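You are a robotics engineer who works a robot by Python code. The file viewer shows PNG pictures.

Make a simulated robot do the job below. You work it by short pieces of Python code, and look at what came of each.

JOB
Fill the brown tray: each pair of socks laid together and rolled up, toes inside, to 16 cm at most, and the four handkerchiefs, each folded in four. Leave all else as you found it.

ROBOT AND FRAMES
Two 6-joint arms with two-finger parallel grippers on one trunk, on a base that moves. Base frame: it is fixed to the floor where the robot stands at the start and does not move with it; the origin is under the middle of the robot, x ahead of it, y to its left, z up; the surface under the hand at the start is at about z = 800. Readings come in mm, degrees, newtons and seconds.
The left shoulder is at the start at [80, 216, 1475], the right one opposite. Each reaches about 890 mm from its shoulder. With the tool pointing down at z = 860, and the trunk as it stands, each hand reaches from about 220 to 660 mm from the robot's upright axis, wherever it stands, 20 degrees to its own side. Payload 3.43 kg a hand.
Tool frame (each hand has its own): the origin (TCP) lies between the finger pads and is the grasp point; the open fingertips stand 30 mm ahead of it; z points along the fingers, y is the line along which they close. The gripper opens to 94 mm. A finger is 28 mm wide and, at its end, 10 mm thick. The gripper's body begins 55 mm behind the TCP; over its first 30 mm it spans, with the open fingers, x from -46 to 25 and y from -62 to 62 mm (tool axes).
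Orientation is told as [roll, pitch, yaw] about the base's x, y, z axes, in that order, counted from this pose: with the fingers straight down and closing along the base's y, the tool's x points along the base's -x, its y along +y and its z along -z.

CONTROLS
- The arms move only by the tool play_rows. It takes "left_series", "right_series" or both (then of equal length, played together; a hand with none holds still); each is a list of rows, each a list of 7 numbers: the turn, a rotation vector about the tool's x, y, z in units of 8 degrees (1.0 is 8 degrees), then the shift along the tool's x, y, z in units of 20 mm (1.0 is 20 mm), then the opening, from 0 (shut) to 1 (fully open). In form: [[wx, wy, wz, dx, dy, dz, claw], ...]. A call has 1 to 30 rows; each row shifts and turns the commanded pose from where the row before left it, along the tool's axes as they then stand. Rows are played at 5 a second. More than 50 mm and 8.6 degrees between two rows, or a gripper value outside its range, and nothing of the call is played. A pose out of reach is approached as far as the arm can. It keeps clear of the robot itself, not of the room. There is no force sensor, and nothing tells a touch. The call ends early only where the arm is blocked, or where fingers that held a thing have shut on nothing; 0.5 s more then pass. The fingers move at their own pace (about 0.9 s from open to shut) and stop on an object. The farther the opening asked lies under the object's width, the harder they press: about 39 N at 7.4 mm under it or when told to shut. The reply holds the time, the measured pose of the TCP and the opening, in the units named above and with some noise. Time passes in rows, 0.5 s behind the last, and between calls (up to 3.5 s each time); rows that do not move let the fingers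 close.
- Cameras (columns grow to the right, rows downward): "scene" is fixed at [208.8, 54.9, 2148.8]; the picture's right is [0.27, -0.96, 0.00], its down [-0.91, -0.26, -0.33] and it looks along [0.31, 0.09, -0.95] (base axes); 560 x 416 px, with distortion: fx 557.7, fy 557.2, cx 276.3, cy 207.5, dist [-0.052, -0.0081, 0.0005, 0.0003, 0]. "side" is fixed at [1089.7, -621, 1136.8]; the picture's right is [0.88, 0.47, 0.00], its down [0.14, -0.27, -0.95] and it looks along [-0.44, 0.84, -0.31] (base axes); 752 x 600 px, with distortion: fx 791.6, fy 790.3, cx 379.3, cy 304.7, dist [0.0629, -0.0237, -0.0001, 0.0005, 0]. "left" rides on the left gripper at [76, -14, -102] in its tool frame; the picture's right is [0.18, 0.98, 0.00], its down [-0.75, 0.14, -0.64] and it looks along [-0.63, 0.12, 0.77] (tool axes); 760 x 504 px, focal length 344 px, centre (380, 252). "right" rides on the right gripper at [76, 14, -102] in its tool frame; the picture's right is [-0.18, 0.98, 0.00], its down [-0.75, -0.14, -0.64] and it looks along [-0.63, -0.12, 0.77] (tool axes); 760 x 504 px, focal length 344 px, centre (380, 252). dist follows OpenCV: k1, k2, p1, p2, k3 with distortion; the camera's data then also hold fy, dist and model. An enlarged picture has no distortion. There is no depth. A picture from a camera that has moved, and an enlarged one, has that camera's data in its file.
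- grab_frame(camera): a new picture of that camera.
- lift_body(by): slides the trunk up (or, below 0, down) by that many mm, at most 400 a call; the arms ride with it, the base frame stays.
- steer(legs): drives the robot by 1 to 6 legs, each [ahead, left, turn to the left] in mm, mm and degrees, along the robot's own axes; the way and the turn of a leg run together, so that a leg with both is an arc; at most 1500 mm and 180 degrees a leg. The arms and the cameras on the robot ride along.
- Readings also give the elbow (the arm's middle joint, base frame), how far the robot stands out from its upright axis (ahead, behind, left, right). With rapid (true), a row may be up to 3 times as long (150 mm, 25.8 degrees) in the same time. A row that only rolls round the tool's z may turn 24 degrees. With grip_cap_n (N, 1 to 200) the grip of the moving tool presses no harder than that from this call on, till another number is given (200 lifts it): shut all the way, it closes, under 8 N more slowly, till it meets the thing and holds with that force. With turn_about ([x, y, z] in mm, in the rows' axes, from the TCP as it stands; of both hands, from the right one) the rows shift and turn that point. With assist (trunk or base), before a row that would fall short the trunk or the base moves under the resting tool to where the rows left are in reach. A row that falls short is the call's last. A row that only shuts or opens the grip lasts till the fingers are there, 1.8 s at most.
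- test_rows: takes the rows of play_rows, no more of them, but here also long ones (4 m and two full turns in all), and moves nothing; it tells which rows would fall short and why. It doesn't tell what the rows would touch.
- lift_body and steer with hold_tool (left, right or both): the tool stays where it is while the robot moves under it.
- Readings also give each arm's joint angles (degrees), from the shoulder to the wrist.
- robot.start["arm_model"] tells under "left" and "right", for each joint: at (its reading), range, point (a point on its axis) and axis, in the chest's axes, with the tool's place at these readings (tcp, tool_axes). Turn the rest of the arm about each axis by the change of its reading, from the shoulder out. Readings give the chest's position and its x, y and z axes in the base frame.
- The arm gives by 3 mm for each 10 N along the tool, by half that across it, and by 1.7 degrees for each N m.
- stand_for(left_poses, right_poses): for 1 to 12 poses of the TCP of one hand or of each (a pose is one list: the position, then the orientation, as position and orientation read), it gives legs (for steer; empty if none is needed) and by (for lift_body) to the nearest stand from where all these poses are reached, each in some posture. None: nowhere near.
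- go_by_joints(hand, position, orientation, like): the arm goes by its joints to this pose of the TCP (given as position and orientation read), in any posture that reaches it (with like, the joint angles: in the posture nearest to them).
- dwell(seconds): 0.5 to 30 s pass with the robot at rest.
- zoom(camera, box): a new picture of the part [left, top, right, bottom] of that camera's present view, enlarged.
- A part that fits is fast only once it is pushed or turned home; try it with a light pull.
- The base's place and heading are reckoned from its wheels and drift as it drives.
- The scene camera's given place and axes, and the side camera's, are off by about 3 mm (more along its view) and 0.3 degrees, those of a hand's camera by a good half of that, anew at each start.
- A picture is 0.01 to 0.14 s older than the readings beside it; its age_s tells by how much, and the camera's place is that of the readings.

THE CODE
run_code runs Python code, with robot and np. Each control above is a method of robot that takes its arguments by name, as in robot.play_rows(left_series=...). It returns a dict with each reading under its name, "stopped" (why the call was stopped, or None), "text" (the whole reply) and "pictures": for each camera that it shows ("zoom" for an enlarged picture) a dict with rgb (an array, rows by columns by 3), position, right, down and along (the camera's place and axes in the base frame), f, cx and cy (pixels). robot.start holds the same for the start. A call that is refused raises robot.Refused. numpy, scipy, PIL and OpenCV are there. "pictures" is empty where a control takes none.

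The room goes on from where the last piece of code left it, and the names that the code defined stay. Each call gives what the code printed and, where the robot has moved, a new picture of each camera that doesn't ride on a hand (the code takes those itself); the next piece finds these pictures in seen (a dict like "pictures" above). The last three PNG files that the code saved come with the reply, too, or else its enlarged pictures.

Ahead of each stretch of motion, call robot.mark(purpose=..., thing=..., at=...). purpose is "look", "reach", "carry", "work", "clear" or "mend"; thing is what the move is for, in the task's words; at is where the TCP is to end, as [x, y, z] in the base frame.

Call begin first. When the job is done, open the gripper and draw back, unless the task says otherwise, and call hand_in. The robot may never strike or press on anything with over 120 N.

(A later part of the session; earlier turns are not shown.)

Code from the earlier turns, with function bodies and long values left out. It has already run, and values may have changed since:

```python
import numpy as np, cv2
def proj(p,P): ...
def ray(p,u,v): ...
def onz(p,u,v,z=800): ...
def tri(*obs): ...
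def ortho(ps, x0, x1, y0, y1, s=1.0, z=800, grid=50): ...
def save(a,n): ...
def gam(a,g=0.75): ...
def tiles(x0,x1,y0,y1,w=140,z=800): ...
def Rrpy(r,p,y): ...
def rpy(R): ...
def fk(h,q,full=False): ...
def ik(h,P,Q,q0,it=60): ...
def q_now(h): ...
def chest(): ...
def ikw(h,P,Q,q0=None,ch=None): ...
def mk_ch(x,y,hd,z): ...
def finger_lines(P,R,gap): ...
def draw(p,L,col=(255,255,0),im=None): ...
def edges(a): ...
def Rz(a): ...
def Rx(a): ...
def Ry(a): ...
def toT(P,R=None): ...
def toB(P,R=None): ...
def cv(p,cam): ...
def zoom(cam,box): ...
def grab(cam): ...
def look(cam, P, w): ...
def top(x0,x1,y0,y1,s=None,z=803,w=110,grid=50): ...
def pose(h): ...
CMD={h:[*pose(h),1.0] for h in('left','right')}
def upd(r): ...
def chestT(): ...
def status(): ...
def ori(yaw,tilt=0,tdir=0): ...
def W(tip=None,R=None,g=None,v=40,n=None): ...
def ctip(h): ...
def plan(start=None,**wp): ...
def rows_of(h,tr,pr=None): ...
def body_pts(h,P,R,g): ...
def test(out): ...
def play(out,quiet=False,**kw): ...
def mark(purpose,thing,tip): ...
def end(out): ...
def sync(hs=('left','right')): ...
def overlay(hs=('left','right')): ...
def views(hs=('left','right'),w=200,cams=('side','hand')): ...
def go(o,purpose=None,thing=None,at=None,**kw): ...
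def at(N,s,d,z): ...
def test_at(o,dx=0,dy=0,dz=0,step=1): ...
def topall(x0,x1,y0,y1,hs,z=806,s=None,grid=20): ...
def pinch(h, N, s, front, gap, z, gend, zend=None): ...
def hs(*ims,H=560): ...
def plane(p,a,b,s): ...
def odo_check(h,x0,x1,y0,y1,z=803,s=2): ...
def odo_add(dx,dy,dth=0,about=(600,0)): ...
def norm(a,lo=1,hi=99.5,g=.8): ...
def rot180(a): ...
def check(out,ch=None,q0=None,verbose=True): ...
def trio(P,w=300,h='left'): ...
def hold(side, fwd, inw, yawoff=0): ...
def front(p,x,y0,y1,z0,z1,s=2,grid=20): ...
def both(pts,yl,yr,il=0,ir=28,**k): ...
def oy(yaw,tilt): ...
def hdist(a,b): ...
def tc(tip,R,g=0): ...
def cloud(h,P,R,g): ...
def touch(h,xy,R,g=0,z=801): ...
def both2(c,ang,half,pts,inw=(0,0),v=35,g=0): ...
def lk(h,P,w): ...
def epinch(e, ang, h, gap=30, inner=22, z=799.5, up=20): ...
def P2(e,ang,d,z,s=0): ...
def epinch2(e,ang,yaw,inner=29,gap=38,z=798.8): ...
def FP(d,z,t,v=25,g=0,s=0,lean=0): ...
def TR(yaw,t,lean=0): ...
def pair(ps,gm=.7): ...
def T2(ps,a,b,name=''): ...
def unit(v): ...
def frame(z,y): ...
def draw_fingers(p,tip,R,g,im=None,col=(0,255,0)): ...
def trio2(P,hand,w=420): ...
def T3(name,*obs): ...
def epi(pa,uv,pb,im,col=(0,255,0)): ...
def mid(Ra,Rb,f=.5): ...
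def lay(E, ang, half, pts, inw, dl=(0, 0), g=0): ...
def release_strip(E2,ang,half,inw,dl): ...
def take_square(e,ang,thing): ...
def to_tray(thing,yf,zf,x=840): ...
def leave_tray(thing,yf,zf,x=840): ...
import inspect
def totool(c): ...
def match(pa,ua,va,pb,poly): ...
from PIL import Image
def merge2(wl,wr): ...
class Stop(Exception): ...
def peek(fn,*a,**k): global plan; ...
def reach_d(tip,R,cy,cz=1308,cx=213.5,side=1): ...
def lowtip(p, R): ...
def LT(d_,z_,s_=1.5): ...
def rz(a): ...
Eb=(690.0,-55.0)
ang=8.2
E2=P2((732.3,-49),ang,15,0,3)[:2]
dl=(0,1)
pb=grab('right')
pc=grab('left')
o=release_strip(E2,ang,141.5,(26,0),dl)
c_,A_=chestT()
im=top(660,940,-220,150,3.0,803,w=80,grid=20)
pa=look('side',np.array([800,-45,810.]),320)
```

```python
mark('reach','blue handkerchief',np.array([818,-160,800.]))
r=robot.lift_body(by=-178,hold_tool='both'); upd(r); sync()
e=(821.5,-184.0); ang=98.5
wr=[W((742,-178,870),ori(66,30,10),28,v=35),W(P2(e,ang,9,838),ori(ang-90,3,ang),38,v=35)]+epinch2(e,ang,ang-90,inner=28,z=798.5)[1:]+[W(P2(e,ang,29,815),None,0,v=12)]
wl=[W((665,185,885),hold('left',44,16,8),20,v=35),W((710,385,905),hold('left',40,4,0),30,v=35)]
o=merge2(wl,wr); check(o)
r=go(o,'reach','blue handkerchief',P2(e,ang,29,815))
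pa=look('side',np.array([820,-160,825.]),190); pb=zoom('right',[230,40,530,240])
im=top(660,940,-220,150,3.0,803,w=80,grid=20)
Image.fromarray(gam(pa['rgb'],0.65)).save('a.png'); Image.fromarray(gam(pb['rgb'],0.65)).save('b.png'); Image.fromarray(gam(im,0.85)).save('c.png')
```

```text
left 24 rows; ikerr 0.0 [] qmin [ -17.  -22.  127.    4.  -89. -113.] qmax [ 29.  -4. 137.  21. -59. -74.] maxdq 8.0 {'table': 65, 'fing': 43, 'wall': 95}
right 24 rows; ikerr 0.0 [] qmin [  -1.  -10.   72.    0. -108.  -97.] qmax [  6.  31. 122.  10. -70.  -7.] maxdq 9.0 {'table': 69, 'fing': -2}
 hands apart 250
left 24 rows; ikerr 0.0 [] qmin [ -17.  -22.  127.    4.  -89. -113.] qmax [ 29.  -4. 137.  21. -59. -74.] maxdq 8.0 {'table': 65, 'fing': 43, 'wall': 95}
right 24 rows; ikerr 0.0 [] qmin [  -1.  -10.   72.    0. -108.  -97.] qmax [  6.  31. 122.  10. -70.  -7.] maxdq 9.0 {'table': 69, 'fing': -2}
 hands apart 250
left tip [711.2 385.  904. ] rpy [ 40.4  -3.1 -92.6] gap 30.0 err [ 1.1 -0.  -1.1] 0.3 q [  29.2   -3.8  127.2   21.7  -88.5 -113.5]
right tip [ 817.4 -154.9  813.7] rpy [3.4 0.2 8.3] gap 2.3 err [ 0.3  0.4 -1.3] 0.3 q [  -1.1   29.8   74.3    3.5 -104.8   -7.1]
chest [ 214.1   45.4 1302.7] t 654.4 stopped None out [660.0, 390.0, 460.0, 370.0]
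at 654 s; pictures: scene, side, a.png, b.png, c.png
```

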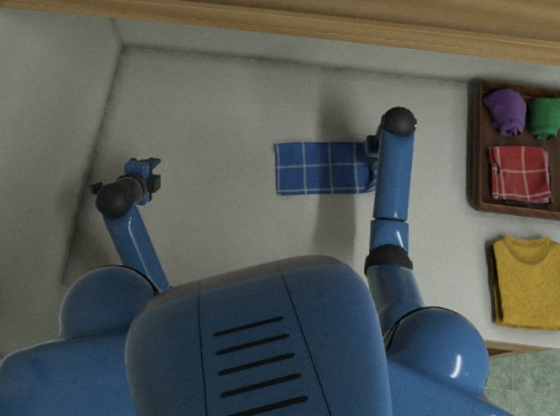

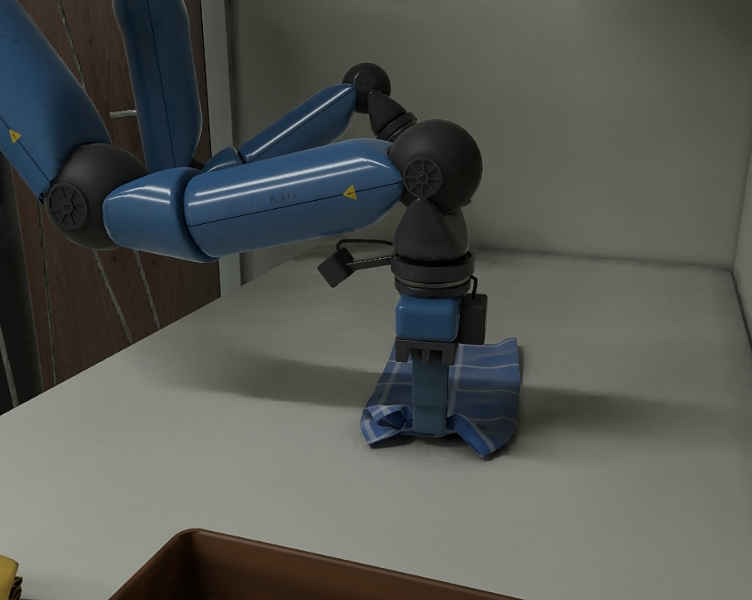

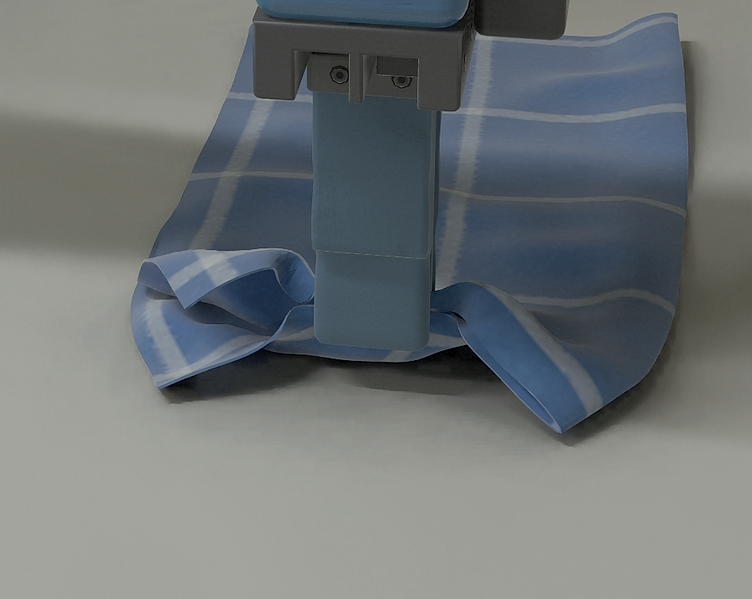

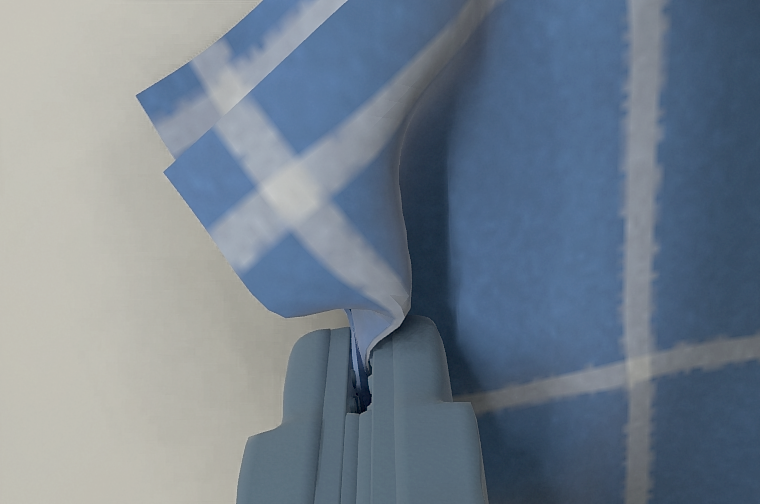

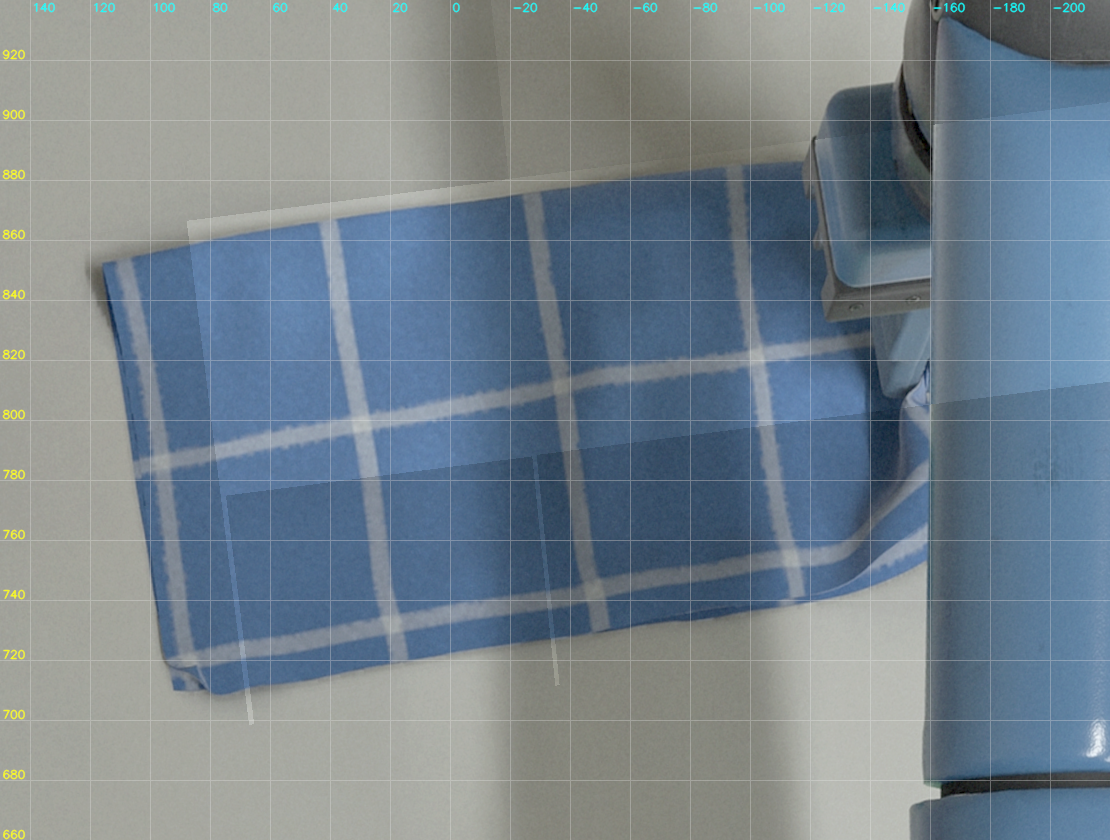

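```python
f0=(785.2,82.3); fa=-81.5
wr=[FP(235,846,3,20),FP(195,874,10,lean=3),FP(132,887,17,lean=4),FP(76,876,23,lean=3),FP(33,846,29,20),FP(1,816,33,14)]
rel=[W(P2(f0,fa,1,816),ori(fa+90,32,fa),14,n=2),FP(-14,816,28,12,g=16),FP(-28,826,21,16,g=18),FP(-22,862,9,22,g=24,lean=3)]
check(plan(right=wr+rel)); print(test_at(plan(right=wr+rel)))
```

```text
right 21 rows; ikerr 0.0 [] qmin [ -39.   30.   33.  -28. -113.   -6.] qmax [ -3.  49.  85.  -0. -99.  30.] maxdq 13.0 {'table': 53, 'fing': 7}
every row is in reach
at 654 s; pictures: scene, side
```

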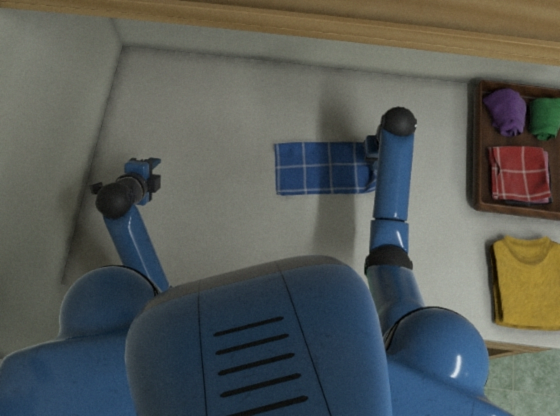

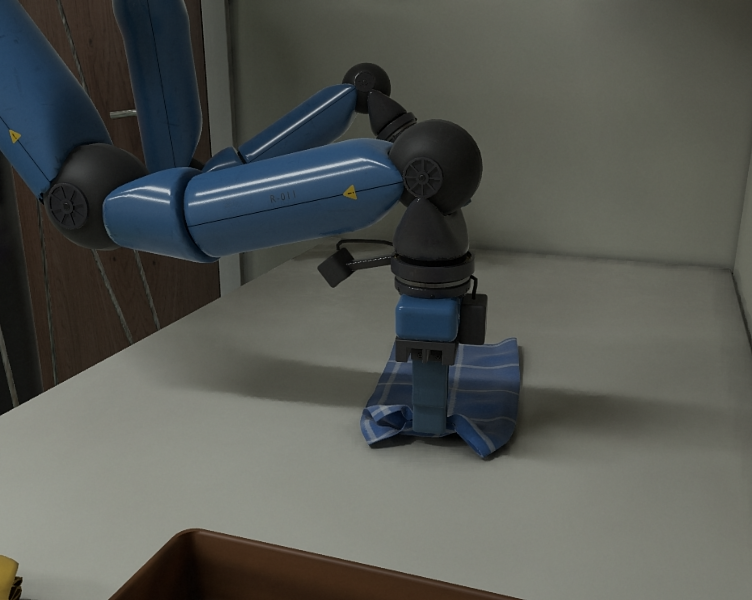

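```python
o=plan(right=wr)
r=go(o,'work','blue handkerchief')
pa=look('side',np.array([790,30,820.]),250); pb=grab('right')
im=top(670,920,-110,170,3.4,805,w=80,grid=20)
Image.fromarray(gam(pa['rgb'],0.65)).save('a.png'); Image.fromarray(gam(pb['rgb'],0.65)).save('b.png'); Image.fromarray(gam(im,0.85)).save('c.png')
```

```text
right 15 rows; ikerr 0.0 [] qmin [ -39.   30.   32.  -28. -113.   -6.] qmax [ -3.  49.  85.  -0. -99.  30.] maxdq 8.0 {'table': 53, 'fing': 10}
left tip [711.7 384.5 903.8] rpy [ 40.4  -3.1 -92.6] gap 30.0 err [ 1.5 -0.5 -1.3] 0.3 q [  29.1   -3.8  127.1   21.6  -88.4 -113.5]
right tip [785.8  80.8 815.1] rpy [-33.1   0.3   8.4] gap 2.3 err [ 0.6 -0.4 -1. ] 0.3 q [-39.3  50.1  30.9 -28.4 -98.2  30.2]
chest [ 214.1   45.1 1302.7] t 658.1 stopped None out [610.0, 390.0, 460.0, 370.0]
at 658 s; pictures: scene, side, a.png, b.png, c.png
```

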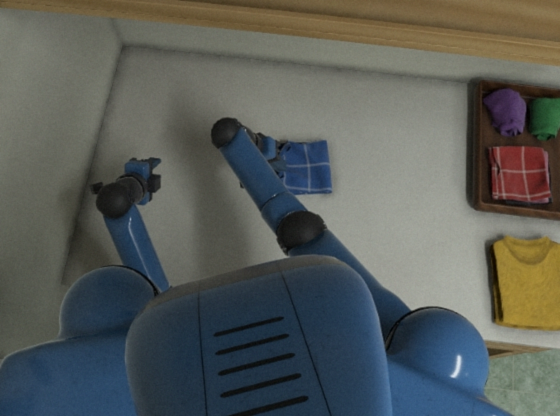

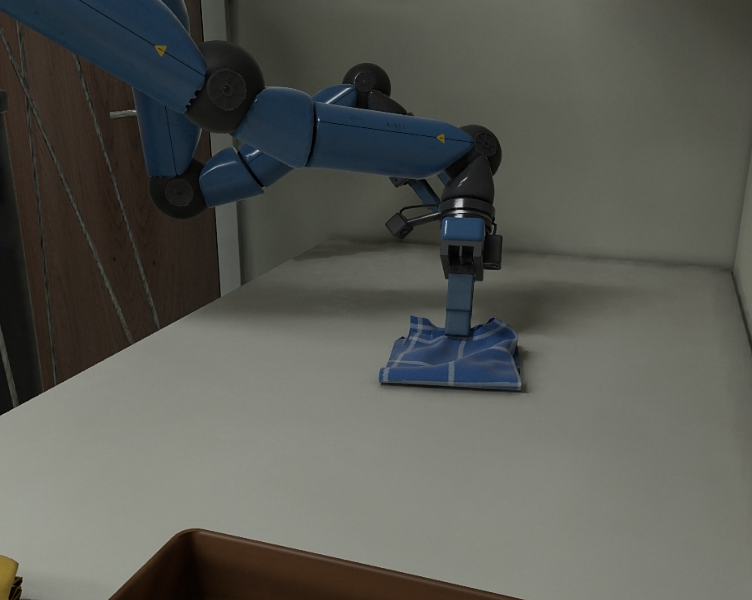

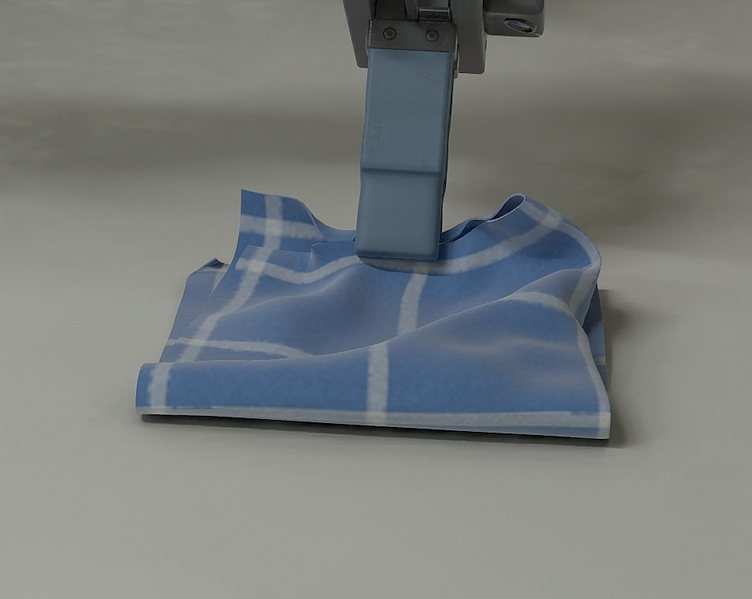

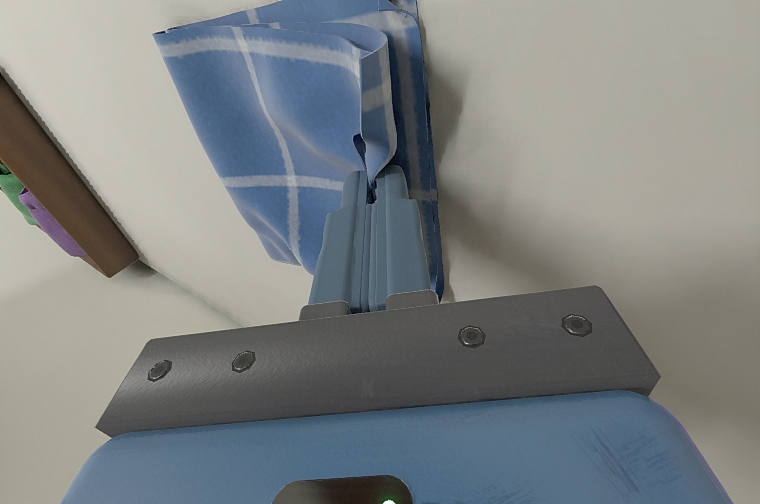

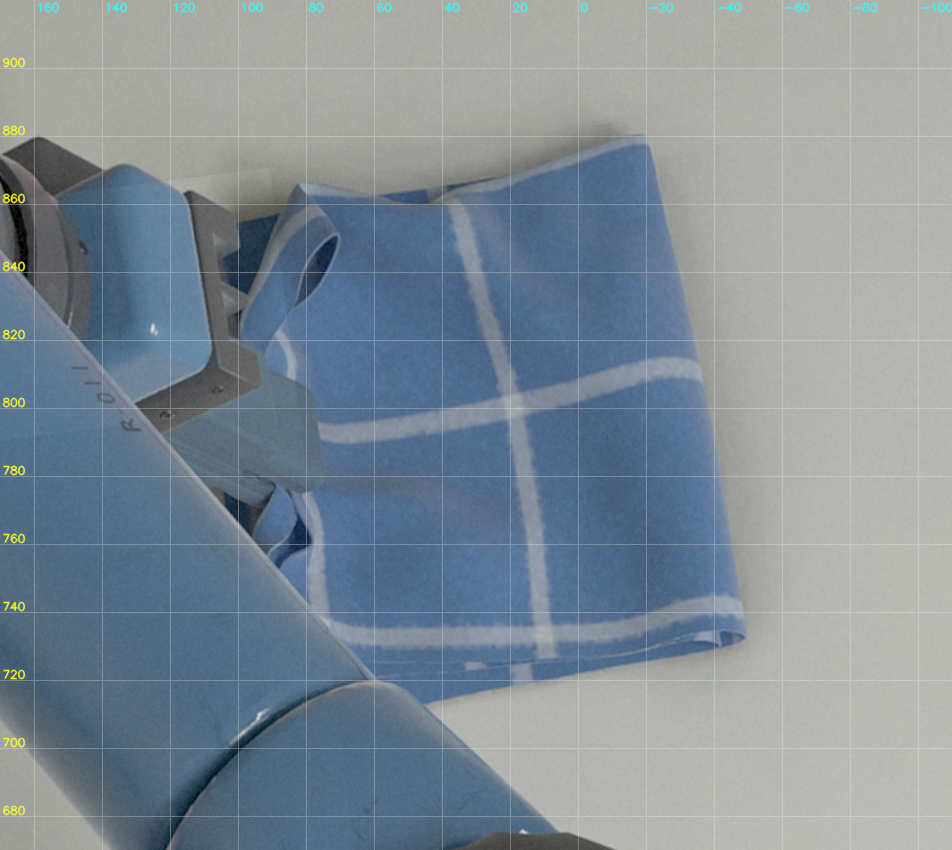

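```python
f0=(781.0,90.5); fa=-81.5
rel=[FP(1,817,30,9),W(P2(f0,fa,1,816),ori(fa+90,29,fa),14,n=2),FP(-13,816,26,12,g=16),FP(-26,826,20,16,g=18),FP(-20,862,9,22,g=24,lean=3)]
o=plan(right=rel); check(o)
r=go(o,'work','blue handkerchief')
pa=look('side',np.array([790,35,815.]),250); pb=grab('right')
im=top(670,920,-110,170,3.4,807,w=80,grid=20)
Image.fromarray(gam(pa['rgb'],0.65)).save('a.png'); Image.fromarray(gam(pb['rgb'],0.65)).save('b.png'); Image.fromarray(gam(im,0.85)).save('c.png')
```

```text
right 7 rows; ikerr 0.0 [] qmin [ -39.   38.   37.  -26. -107.   23.] qmax [ -35.   48.   69.  -10. -100.   29.] maxdq 12.0 {'table': 59, 'fing': 7}
right 7 rows; ikerr 0.0 [] qmin [ -39.   38.   37.  -26. -107.   23.] qmax [ -35.   48.   69.  -10. -100.   29.] maxdq 12.0 {'table': 59, 'fing': 7}
left tip [711.5 384.4 903.9] rpy [ 40.4  -3.1 -92.6] gap 30.0 err [ 1.3 -0.5 -1.2] 0.3 q [  29.1   -3.7  127.1   21.6  -88.4 -113.5]
right tip [777.9 110.  861. ] rpy [-8.9 -2.9  8.4] gap 24.1 err [-0.  -0.3 -1. ] 0.2 q [ -34.7   37.8   68.5   -9.7 -107.3   22.9]
chest [ 213.7   44.9 1302.7] t 659.9 stopped None out [600.0, 390.0, 460.0, 370.0]
at 660 s; pictures: scene, side, a.png, b.png, c.png
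```

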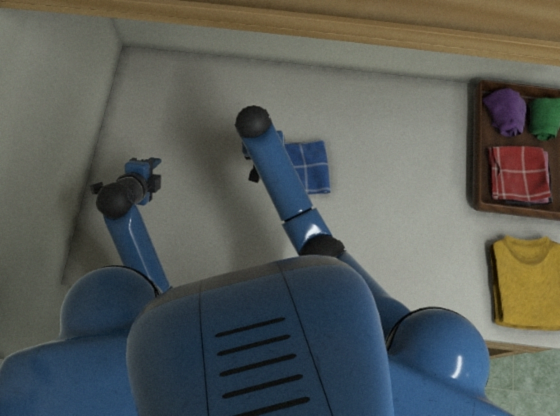

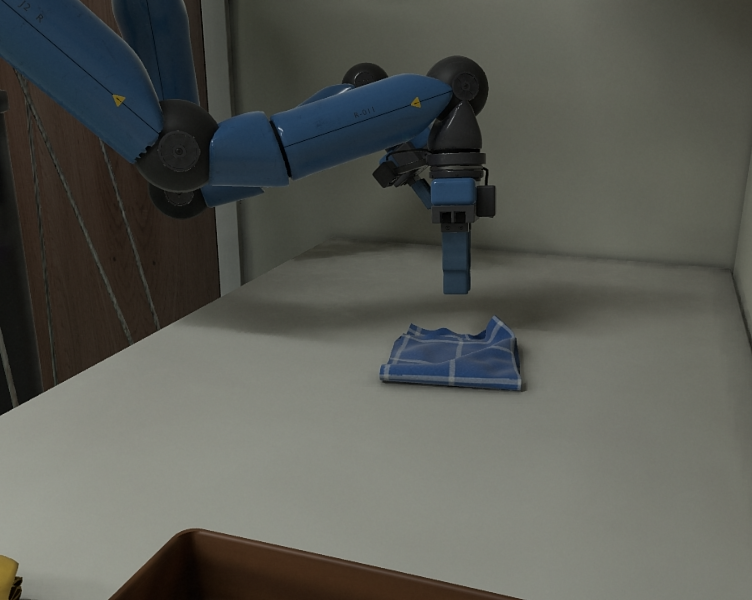

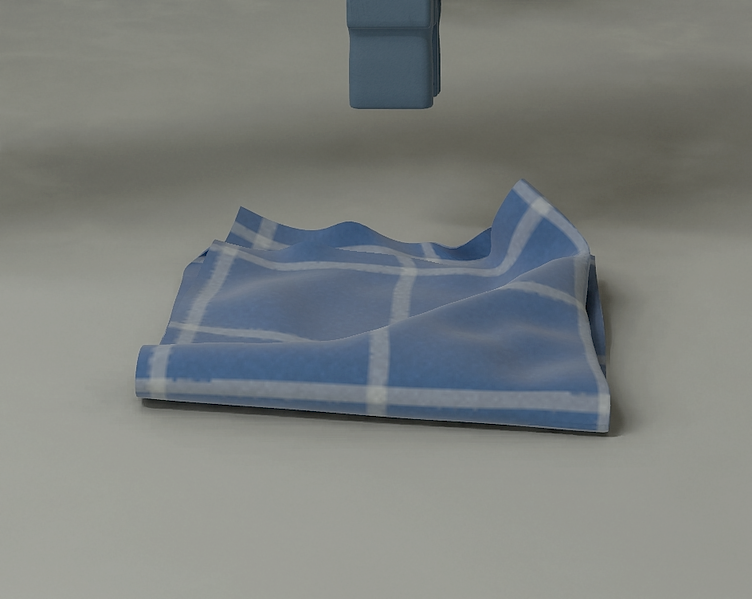

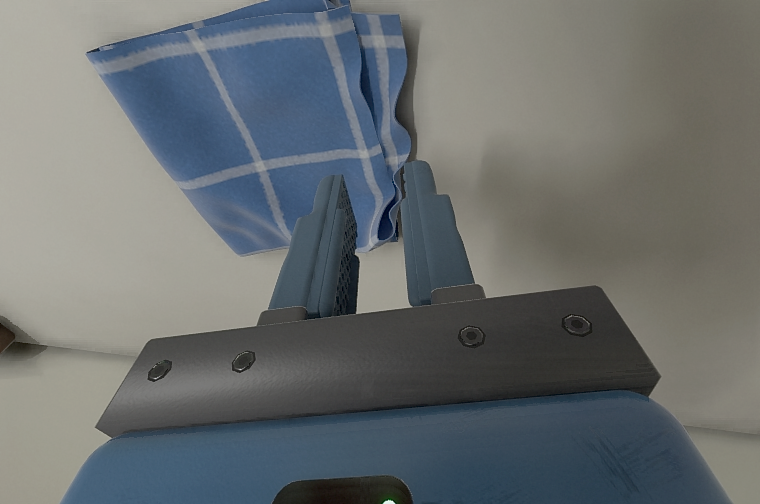

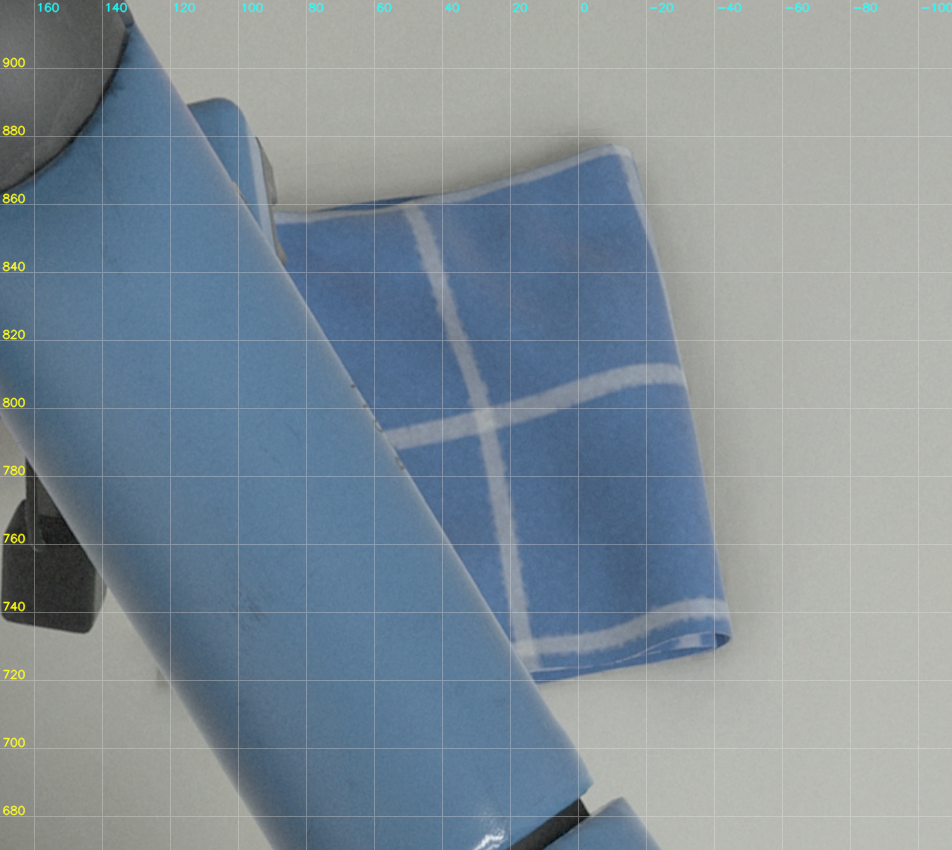

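```python
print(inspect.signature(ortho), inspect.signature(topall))
pb=zoom('right',[200,0,470,270]); Image.fromarray(gam(pb['rgb'],0.65)).save('b.png')
im=topall(680,900,-60,160,['right'],z=808,s=3.2); Image.fromarray(gam(im,0.85)).save('c.png')
pa=look('side',np.array([790,90,815.]),190); Image.fromarray(gam(pa['rgb'],0.65)).save('a.png')
```

```text
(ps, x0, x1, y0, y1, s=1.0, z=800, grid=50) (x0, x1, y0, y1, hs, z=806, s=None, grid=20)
at 660 s; pictures: b.png, c.png, a.png
```

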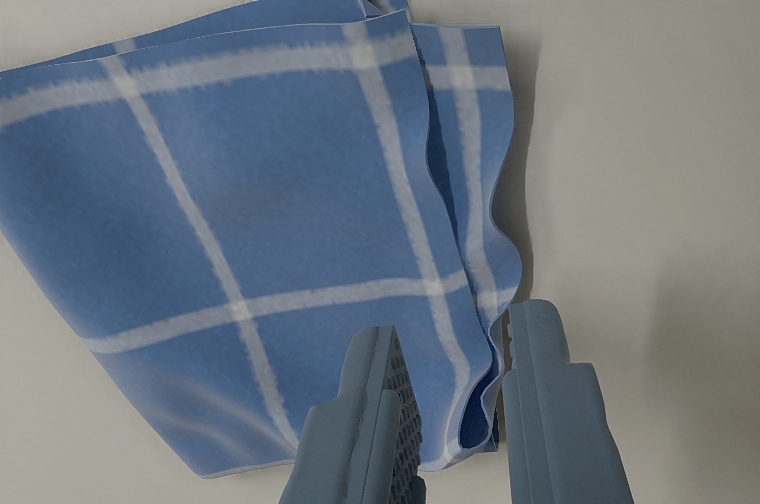

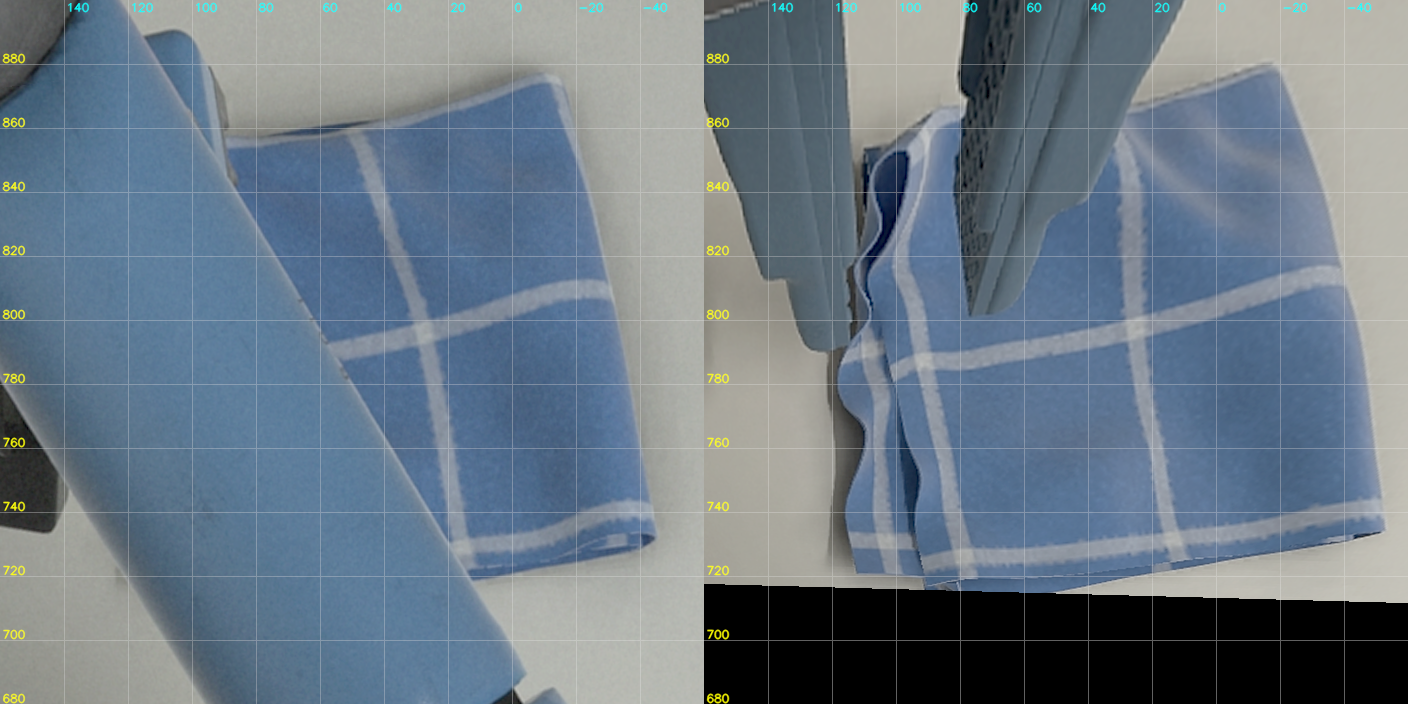

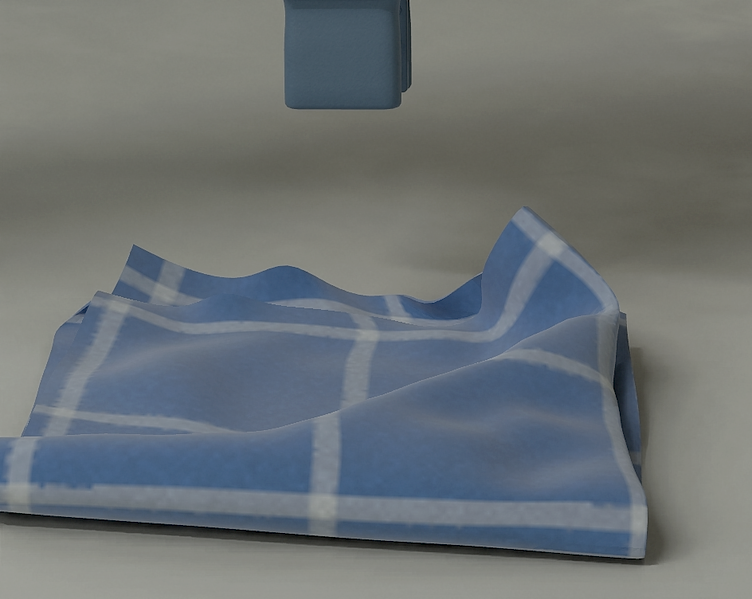

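```python
take_square((801.5,-32.5),101.5,'blue handkerchief')
im=top(720,1000,-690,-400,2.6,830,w=80,grid=20); Image.fromarray(im).save('c.png')
```

```text
right 14 rows; ikerr 0.0 [] qmin [ -29.   29.   72.   -7. -109.    3.] qmax [  -9.   34.   83.   19. -101.   17.] maxdq 8.0 {'table': 77, 'fing': -1}
left tip [711.7 385.1 903.7] rpy [ 40.4  -3.1 -92.6] gap 30.0 err [ 1.5  0.1 -1.4] 0.3 q [  29.1   -3.7  127.2   21.6  -88.4 -113.5]
right tip [799.6 -20.5 820.5] rpy [18.3  0.6 10.4] gap 9.6 err [ 0.6  0.1 -1.5] 0.4 q [  -9.3   29.9   73.4   18.8 -103.8    2.6]
chest [ 214.1   45.9 1302.7] t 663.6 stopped None out [650.0, 390.0, 460.0, 370.0]
at 664 s; pictures: scene, side, a.png, c.png
```

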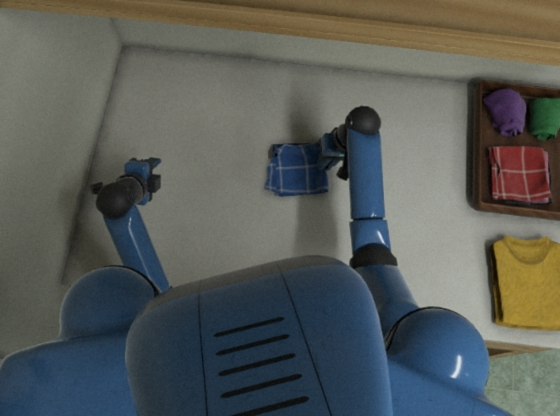

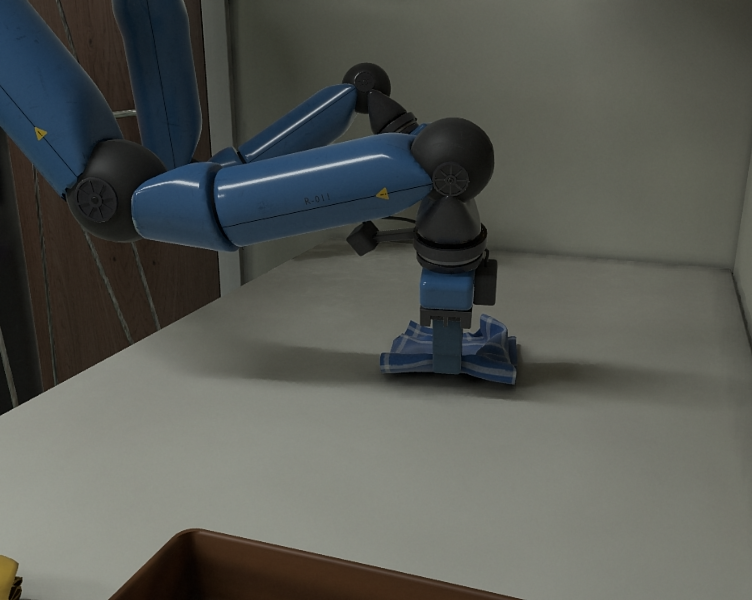

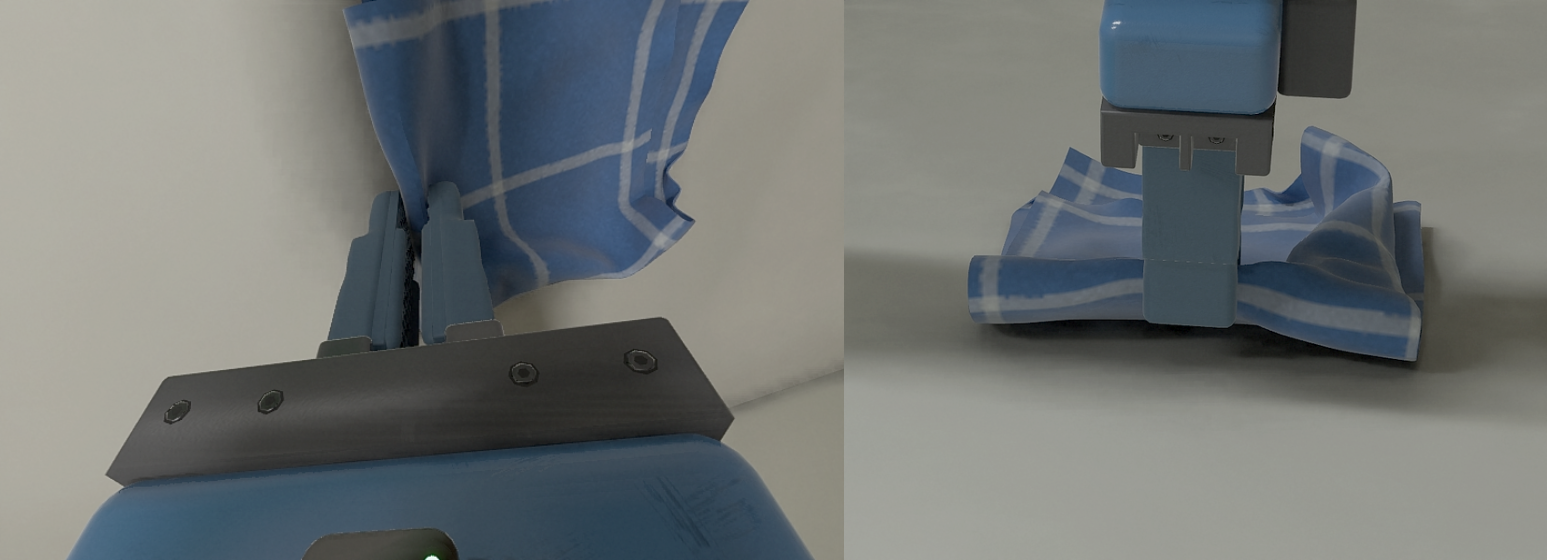

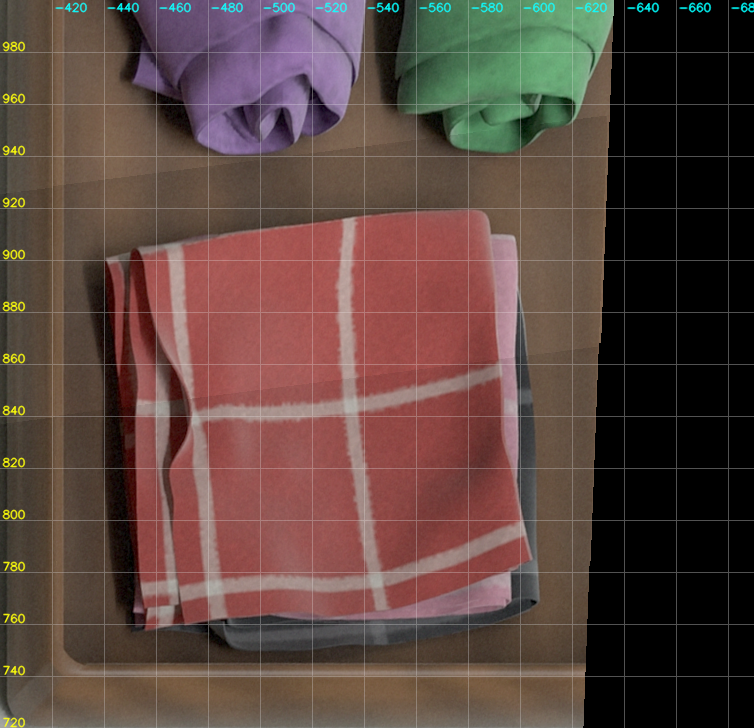

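```python
o=plan(right=[W((814,-78,860),TR(8,28,2),0,v=25)])
check(o)
r=go(o,'carry','blue handkerchief',np.array([840,-583,846.]))
r=robot.steer(legs=[[1.0,-193,0]]); upd(r); sync(); status()
tq=CMD['right'][0]+30*CMD['right'][1][:,2]; Rq=CMD['right'][1]
q1=look('side',tq+np.array([0,30,-10]),230); q2=look('scene',tq+np.array([0,40,-10]),240)
a=np.array(draw_fingers(q1,tq,Rq,9.6)); b=np.array(draw_fingers(q2,tq,Rq,9.6))
Image.fromarray(gam(a,0.7)).save('a.png'); Image.fromarray(cv2.resize(gam(b,0.7),None,fx=1.5,fy=1.5,interpolation=cv2.INTER_CUBIC)).save('b.png')
```

```text
right 3 rows; ikerr 0.0 [] qmin [  -6.   30.   75.   22. -108.   -1.] qmax [   1.   31.   76.   29. -105.    1.] maxdq 4.0 {'table': 91, 'fing': 30}
right 3 rows; ikerr 0.0 [] qmin [  -6.   30.   75.   22. -108.   -1.] qmax [   1.   31.   76.   29. -105.    1.] maxdq 4.0 {'table': 91, 'fing': 30}
left tip [711.6 384.4 903.9] rpy [ 40.4  -3.1 -92.6] gap 30.0 err [ 1.4 -0.6 -1.2] 0.3 q [  29.1   -3.8  127.1   21.6  -88.4 -113.5]
right tip [814.7 -78.6 859.3] rpy [27.5 -1.8  7.9] gap 9.2 err [ 0.7 -0.4 -0.6] 0.3 q [   0.8   30.9   76.    28.9 -107.7   -1.2]
chest [ 213.9   44.9 1302.7] t 664.6 stopped None out [660.0, 390.0, 460.0, 370.0]
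left tip [710.2 199.9 902.5] rpy [ 40.4  -3.3 -92.7] gap 30.0 err [0. 0. 0.] 0.0 q [  29.1   -3.8  127.1   21.6  -88.4 -113.5]
right tip [ 811.9 -262.8  859.2] rpy [27.6 -1.7  7.8] gap 9.2 err [0. 0. 0.] 0.0 q [   0.8   30.8   76.    29.1 -107.7   -1.2]
chest [ 212.1 -137.6 1302.7] t 666.4 stopped None out [660.0, 390.0, 460.0, 380.0]
at 667 s; pictures: scene, side, a.png, b.png
```

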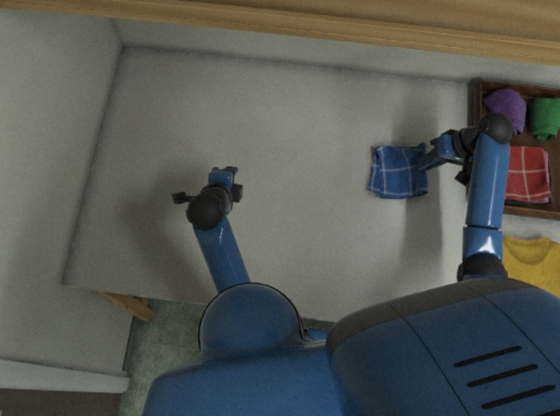

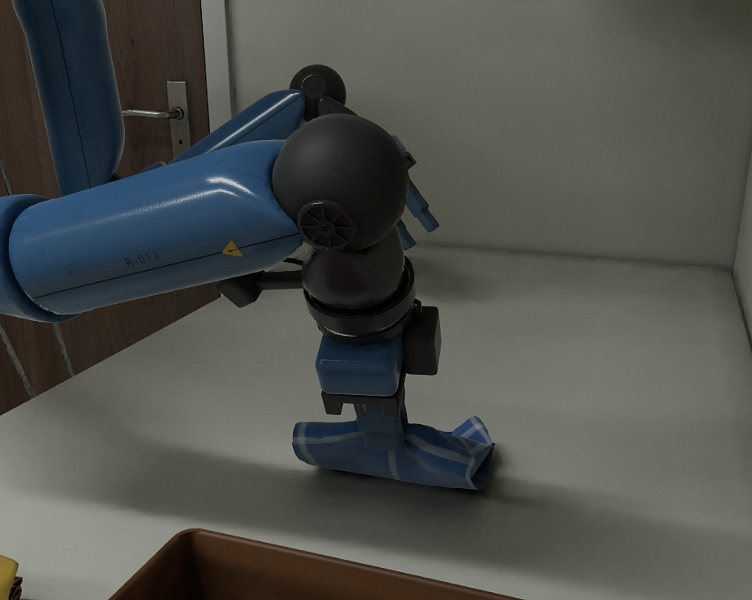

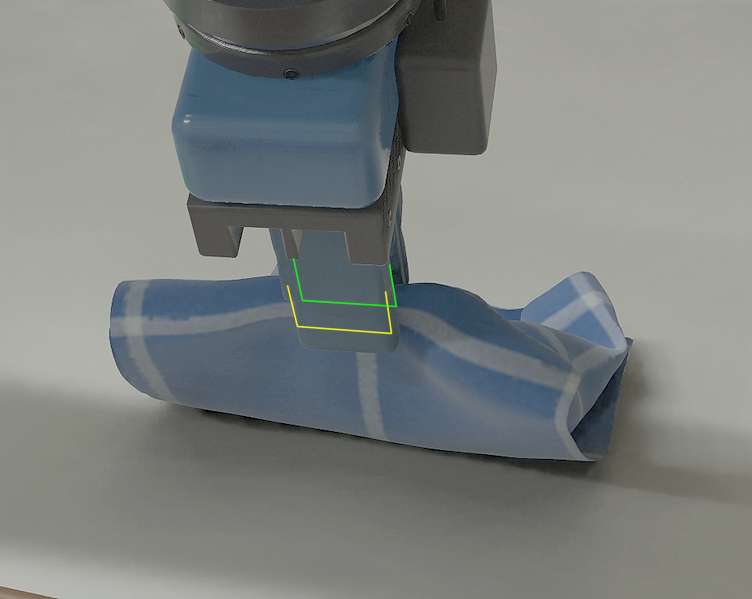

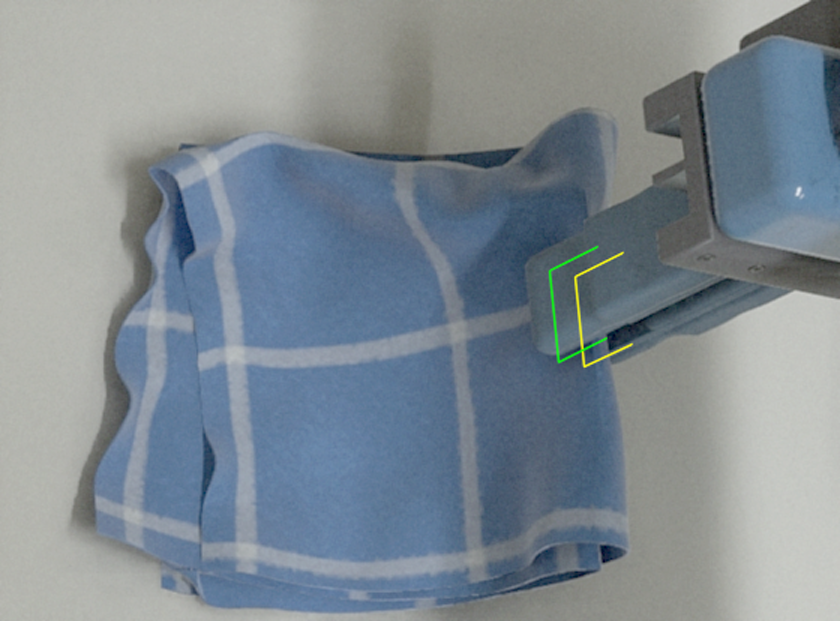

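```python
o=plan(right=[W((826,-362,890),TR(6,31,3),0,v=30),W((837,-450,901),TR(3,31,4),0,v=28),W((839,-526,899),TR(1,28,3),0,v=24),W((839,-565,871),TR(0,24,2),0,v=20),W((839,-586,848),TR(0,20,2),0,v=16)])
check(o)
r=go(o,'carry','blue handkerchief',np.array([839,-586,848.]))
pb=grab('right'); Image.fromarray(gam(pb['rgb'],0.65)).save('b.png')
im=topall(720,1000,-690,-400,['right'],z=838,s=2.4); Image.fromarray(im).save('c.png')
```

```text
right 15 rows; ikerr 0.0 [] qmin [   4.   32.   37.   19. -113.  -29.] qmax [ 29.  52.  76.  33. -97.  -3.] maxdq 4.0 {'fing': 44, 'tray': 40}
right 15 rows; ikerr 0.0 [] qmin [   4.   32.   37.   19. -113.  -29.] qmax [ 29.  52.  76.  33. -97.  -3.] maxdq 4.0 {'fing': 44, 'tray': 40}
left tip [710.2 196.5 903.7] rpy [ 40.4  -3.1 -92.8] gap 30.0 err [-0.  -3.4  1.2] 0.2 q [  29.1   -3.8  127.1   21.6  -88.4 -113.5]
right tip [ 839.3 -586.9  847.1] rpy [20.1 -2.   0.1] gap 9.2 err [ 0.3 -0.9 -0.9] 0.1 q [ 28.7  51.8  37.7  18.5 -97.6 -28.9]
chest [ 211.8 -141.9 1302.7] t 670.7 stopped None out [680.0, 390.0, 460.0, 580.0]
at 671 s; pictures: scene, side, b.png, c.png
```

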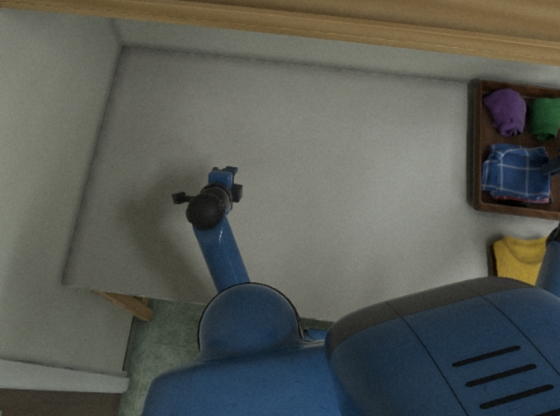

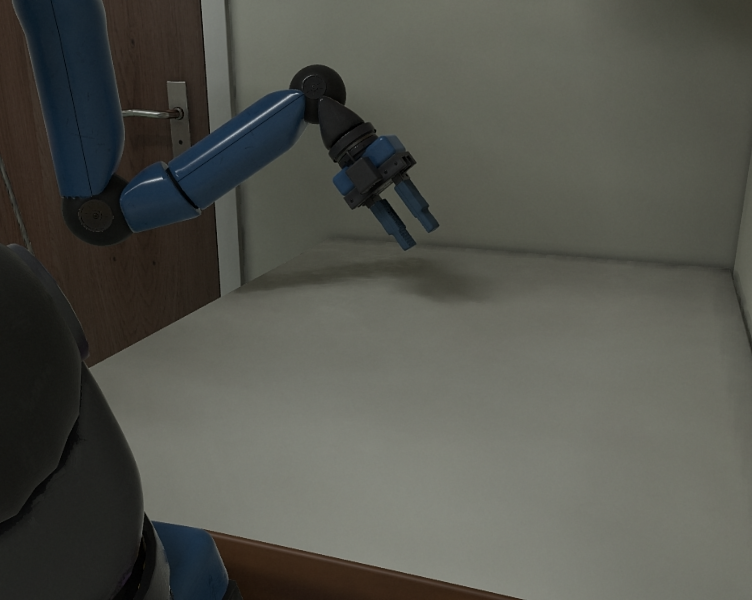

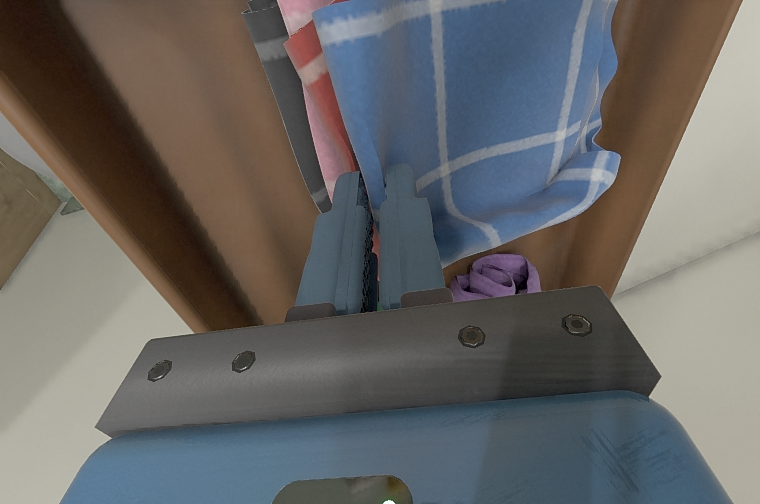

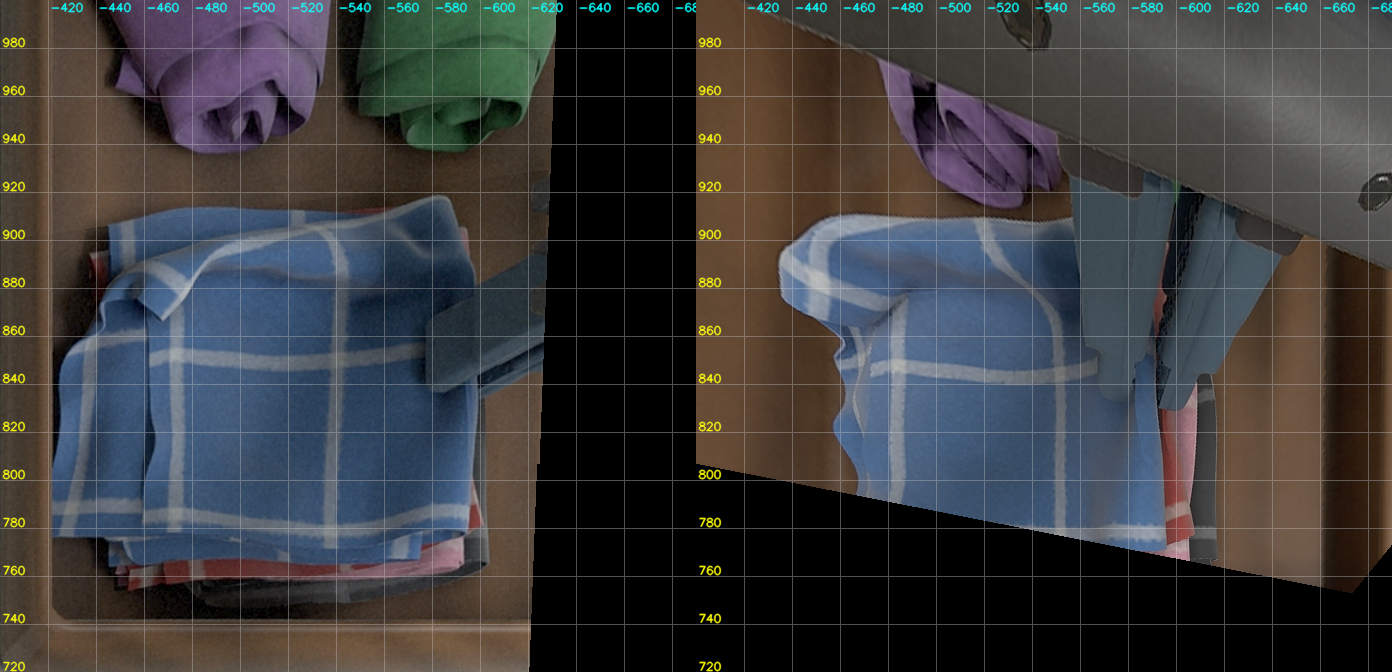

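```python
leave_tray('blue handkerchief',-586,845)
pb=zoom('right',[190,0,570,250]); Image.fromarray(gam(pb['rgb'],0.65)).save('b.png')
pc=look('scene',np.array([840,-510,845.]),240); Image.fromarray(cv2.resize(gam(pc['rgb'],0.65),None,fx=1.6,fy=1.6,interpolation=cv2.INTER_CUBIC)).save('a.png')
```

```text
right 9 rows; ikerr 0.0 [] qmin [  19.   25.   40.    6. -108.  -29.] qmax [ 28.  50.  99.  16. -97. -26.] maxdq 13.0 {'fing': 36, 'tray': 51}
left tip [710.1 196.6 903.7] rpy [ 40.4  -3.1 -92.8] gap 30.0 err [-0.1 -3.3  1.2] 0.2 q [  29.1   -3.8  127.1   21.6  -88.4 -113.5]
right tip [ 799.5 -521.6  914.3] rpy [ -3.4 -16.7  12.4] gap 28.4 err [-0.5 -1.7 -0.7] 0.2 q [  19.4   25.3   98.9    6.4 -108.2  -29.4]
chest [ 211.7 -141.7 1302.7] t 673.6 stopped None out [610.0, 390.0, 460.0, 420.0]
at 674 s; pictures: scene, side, c.png, b.png, a.png
```

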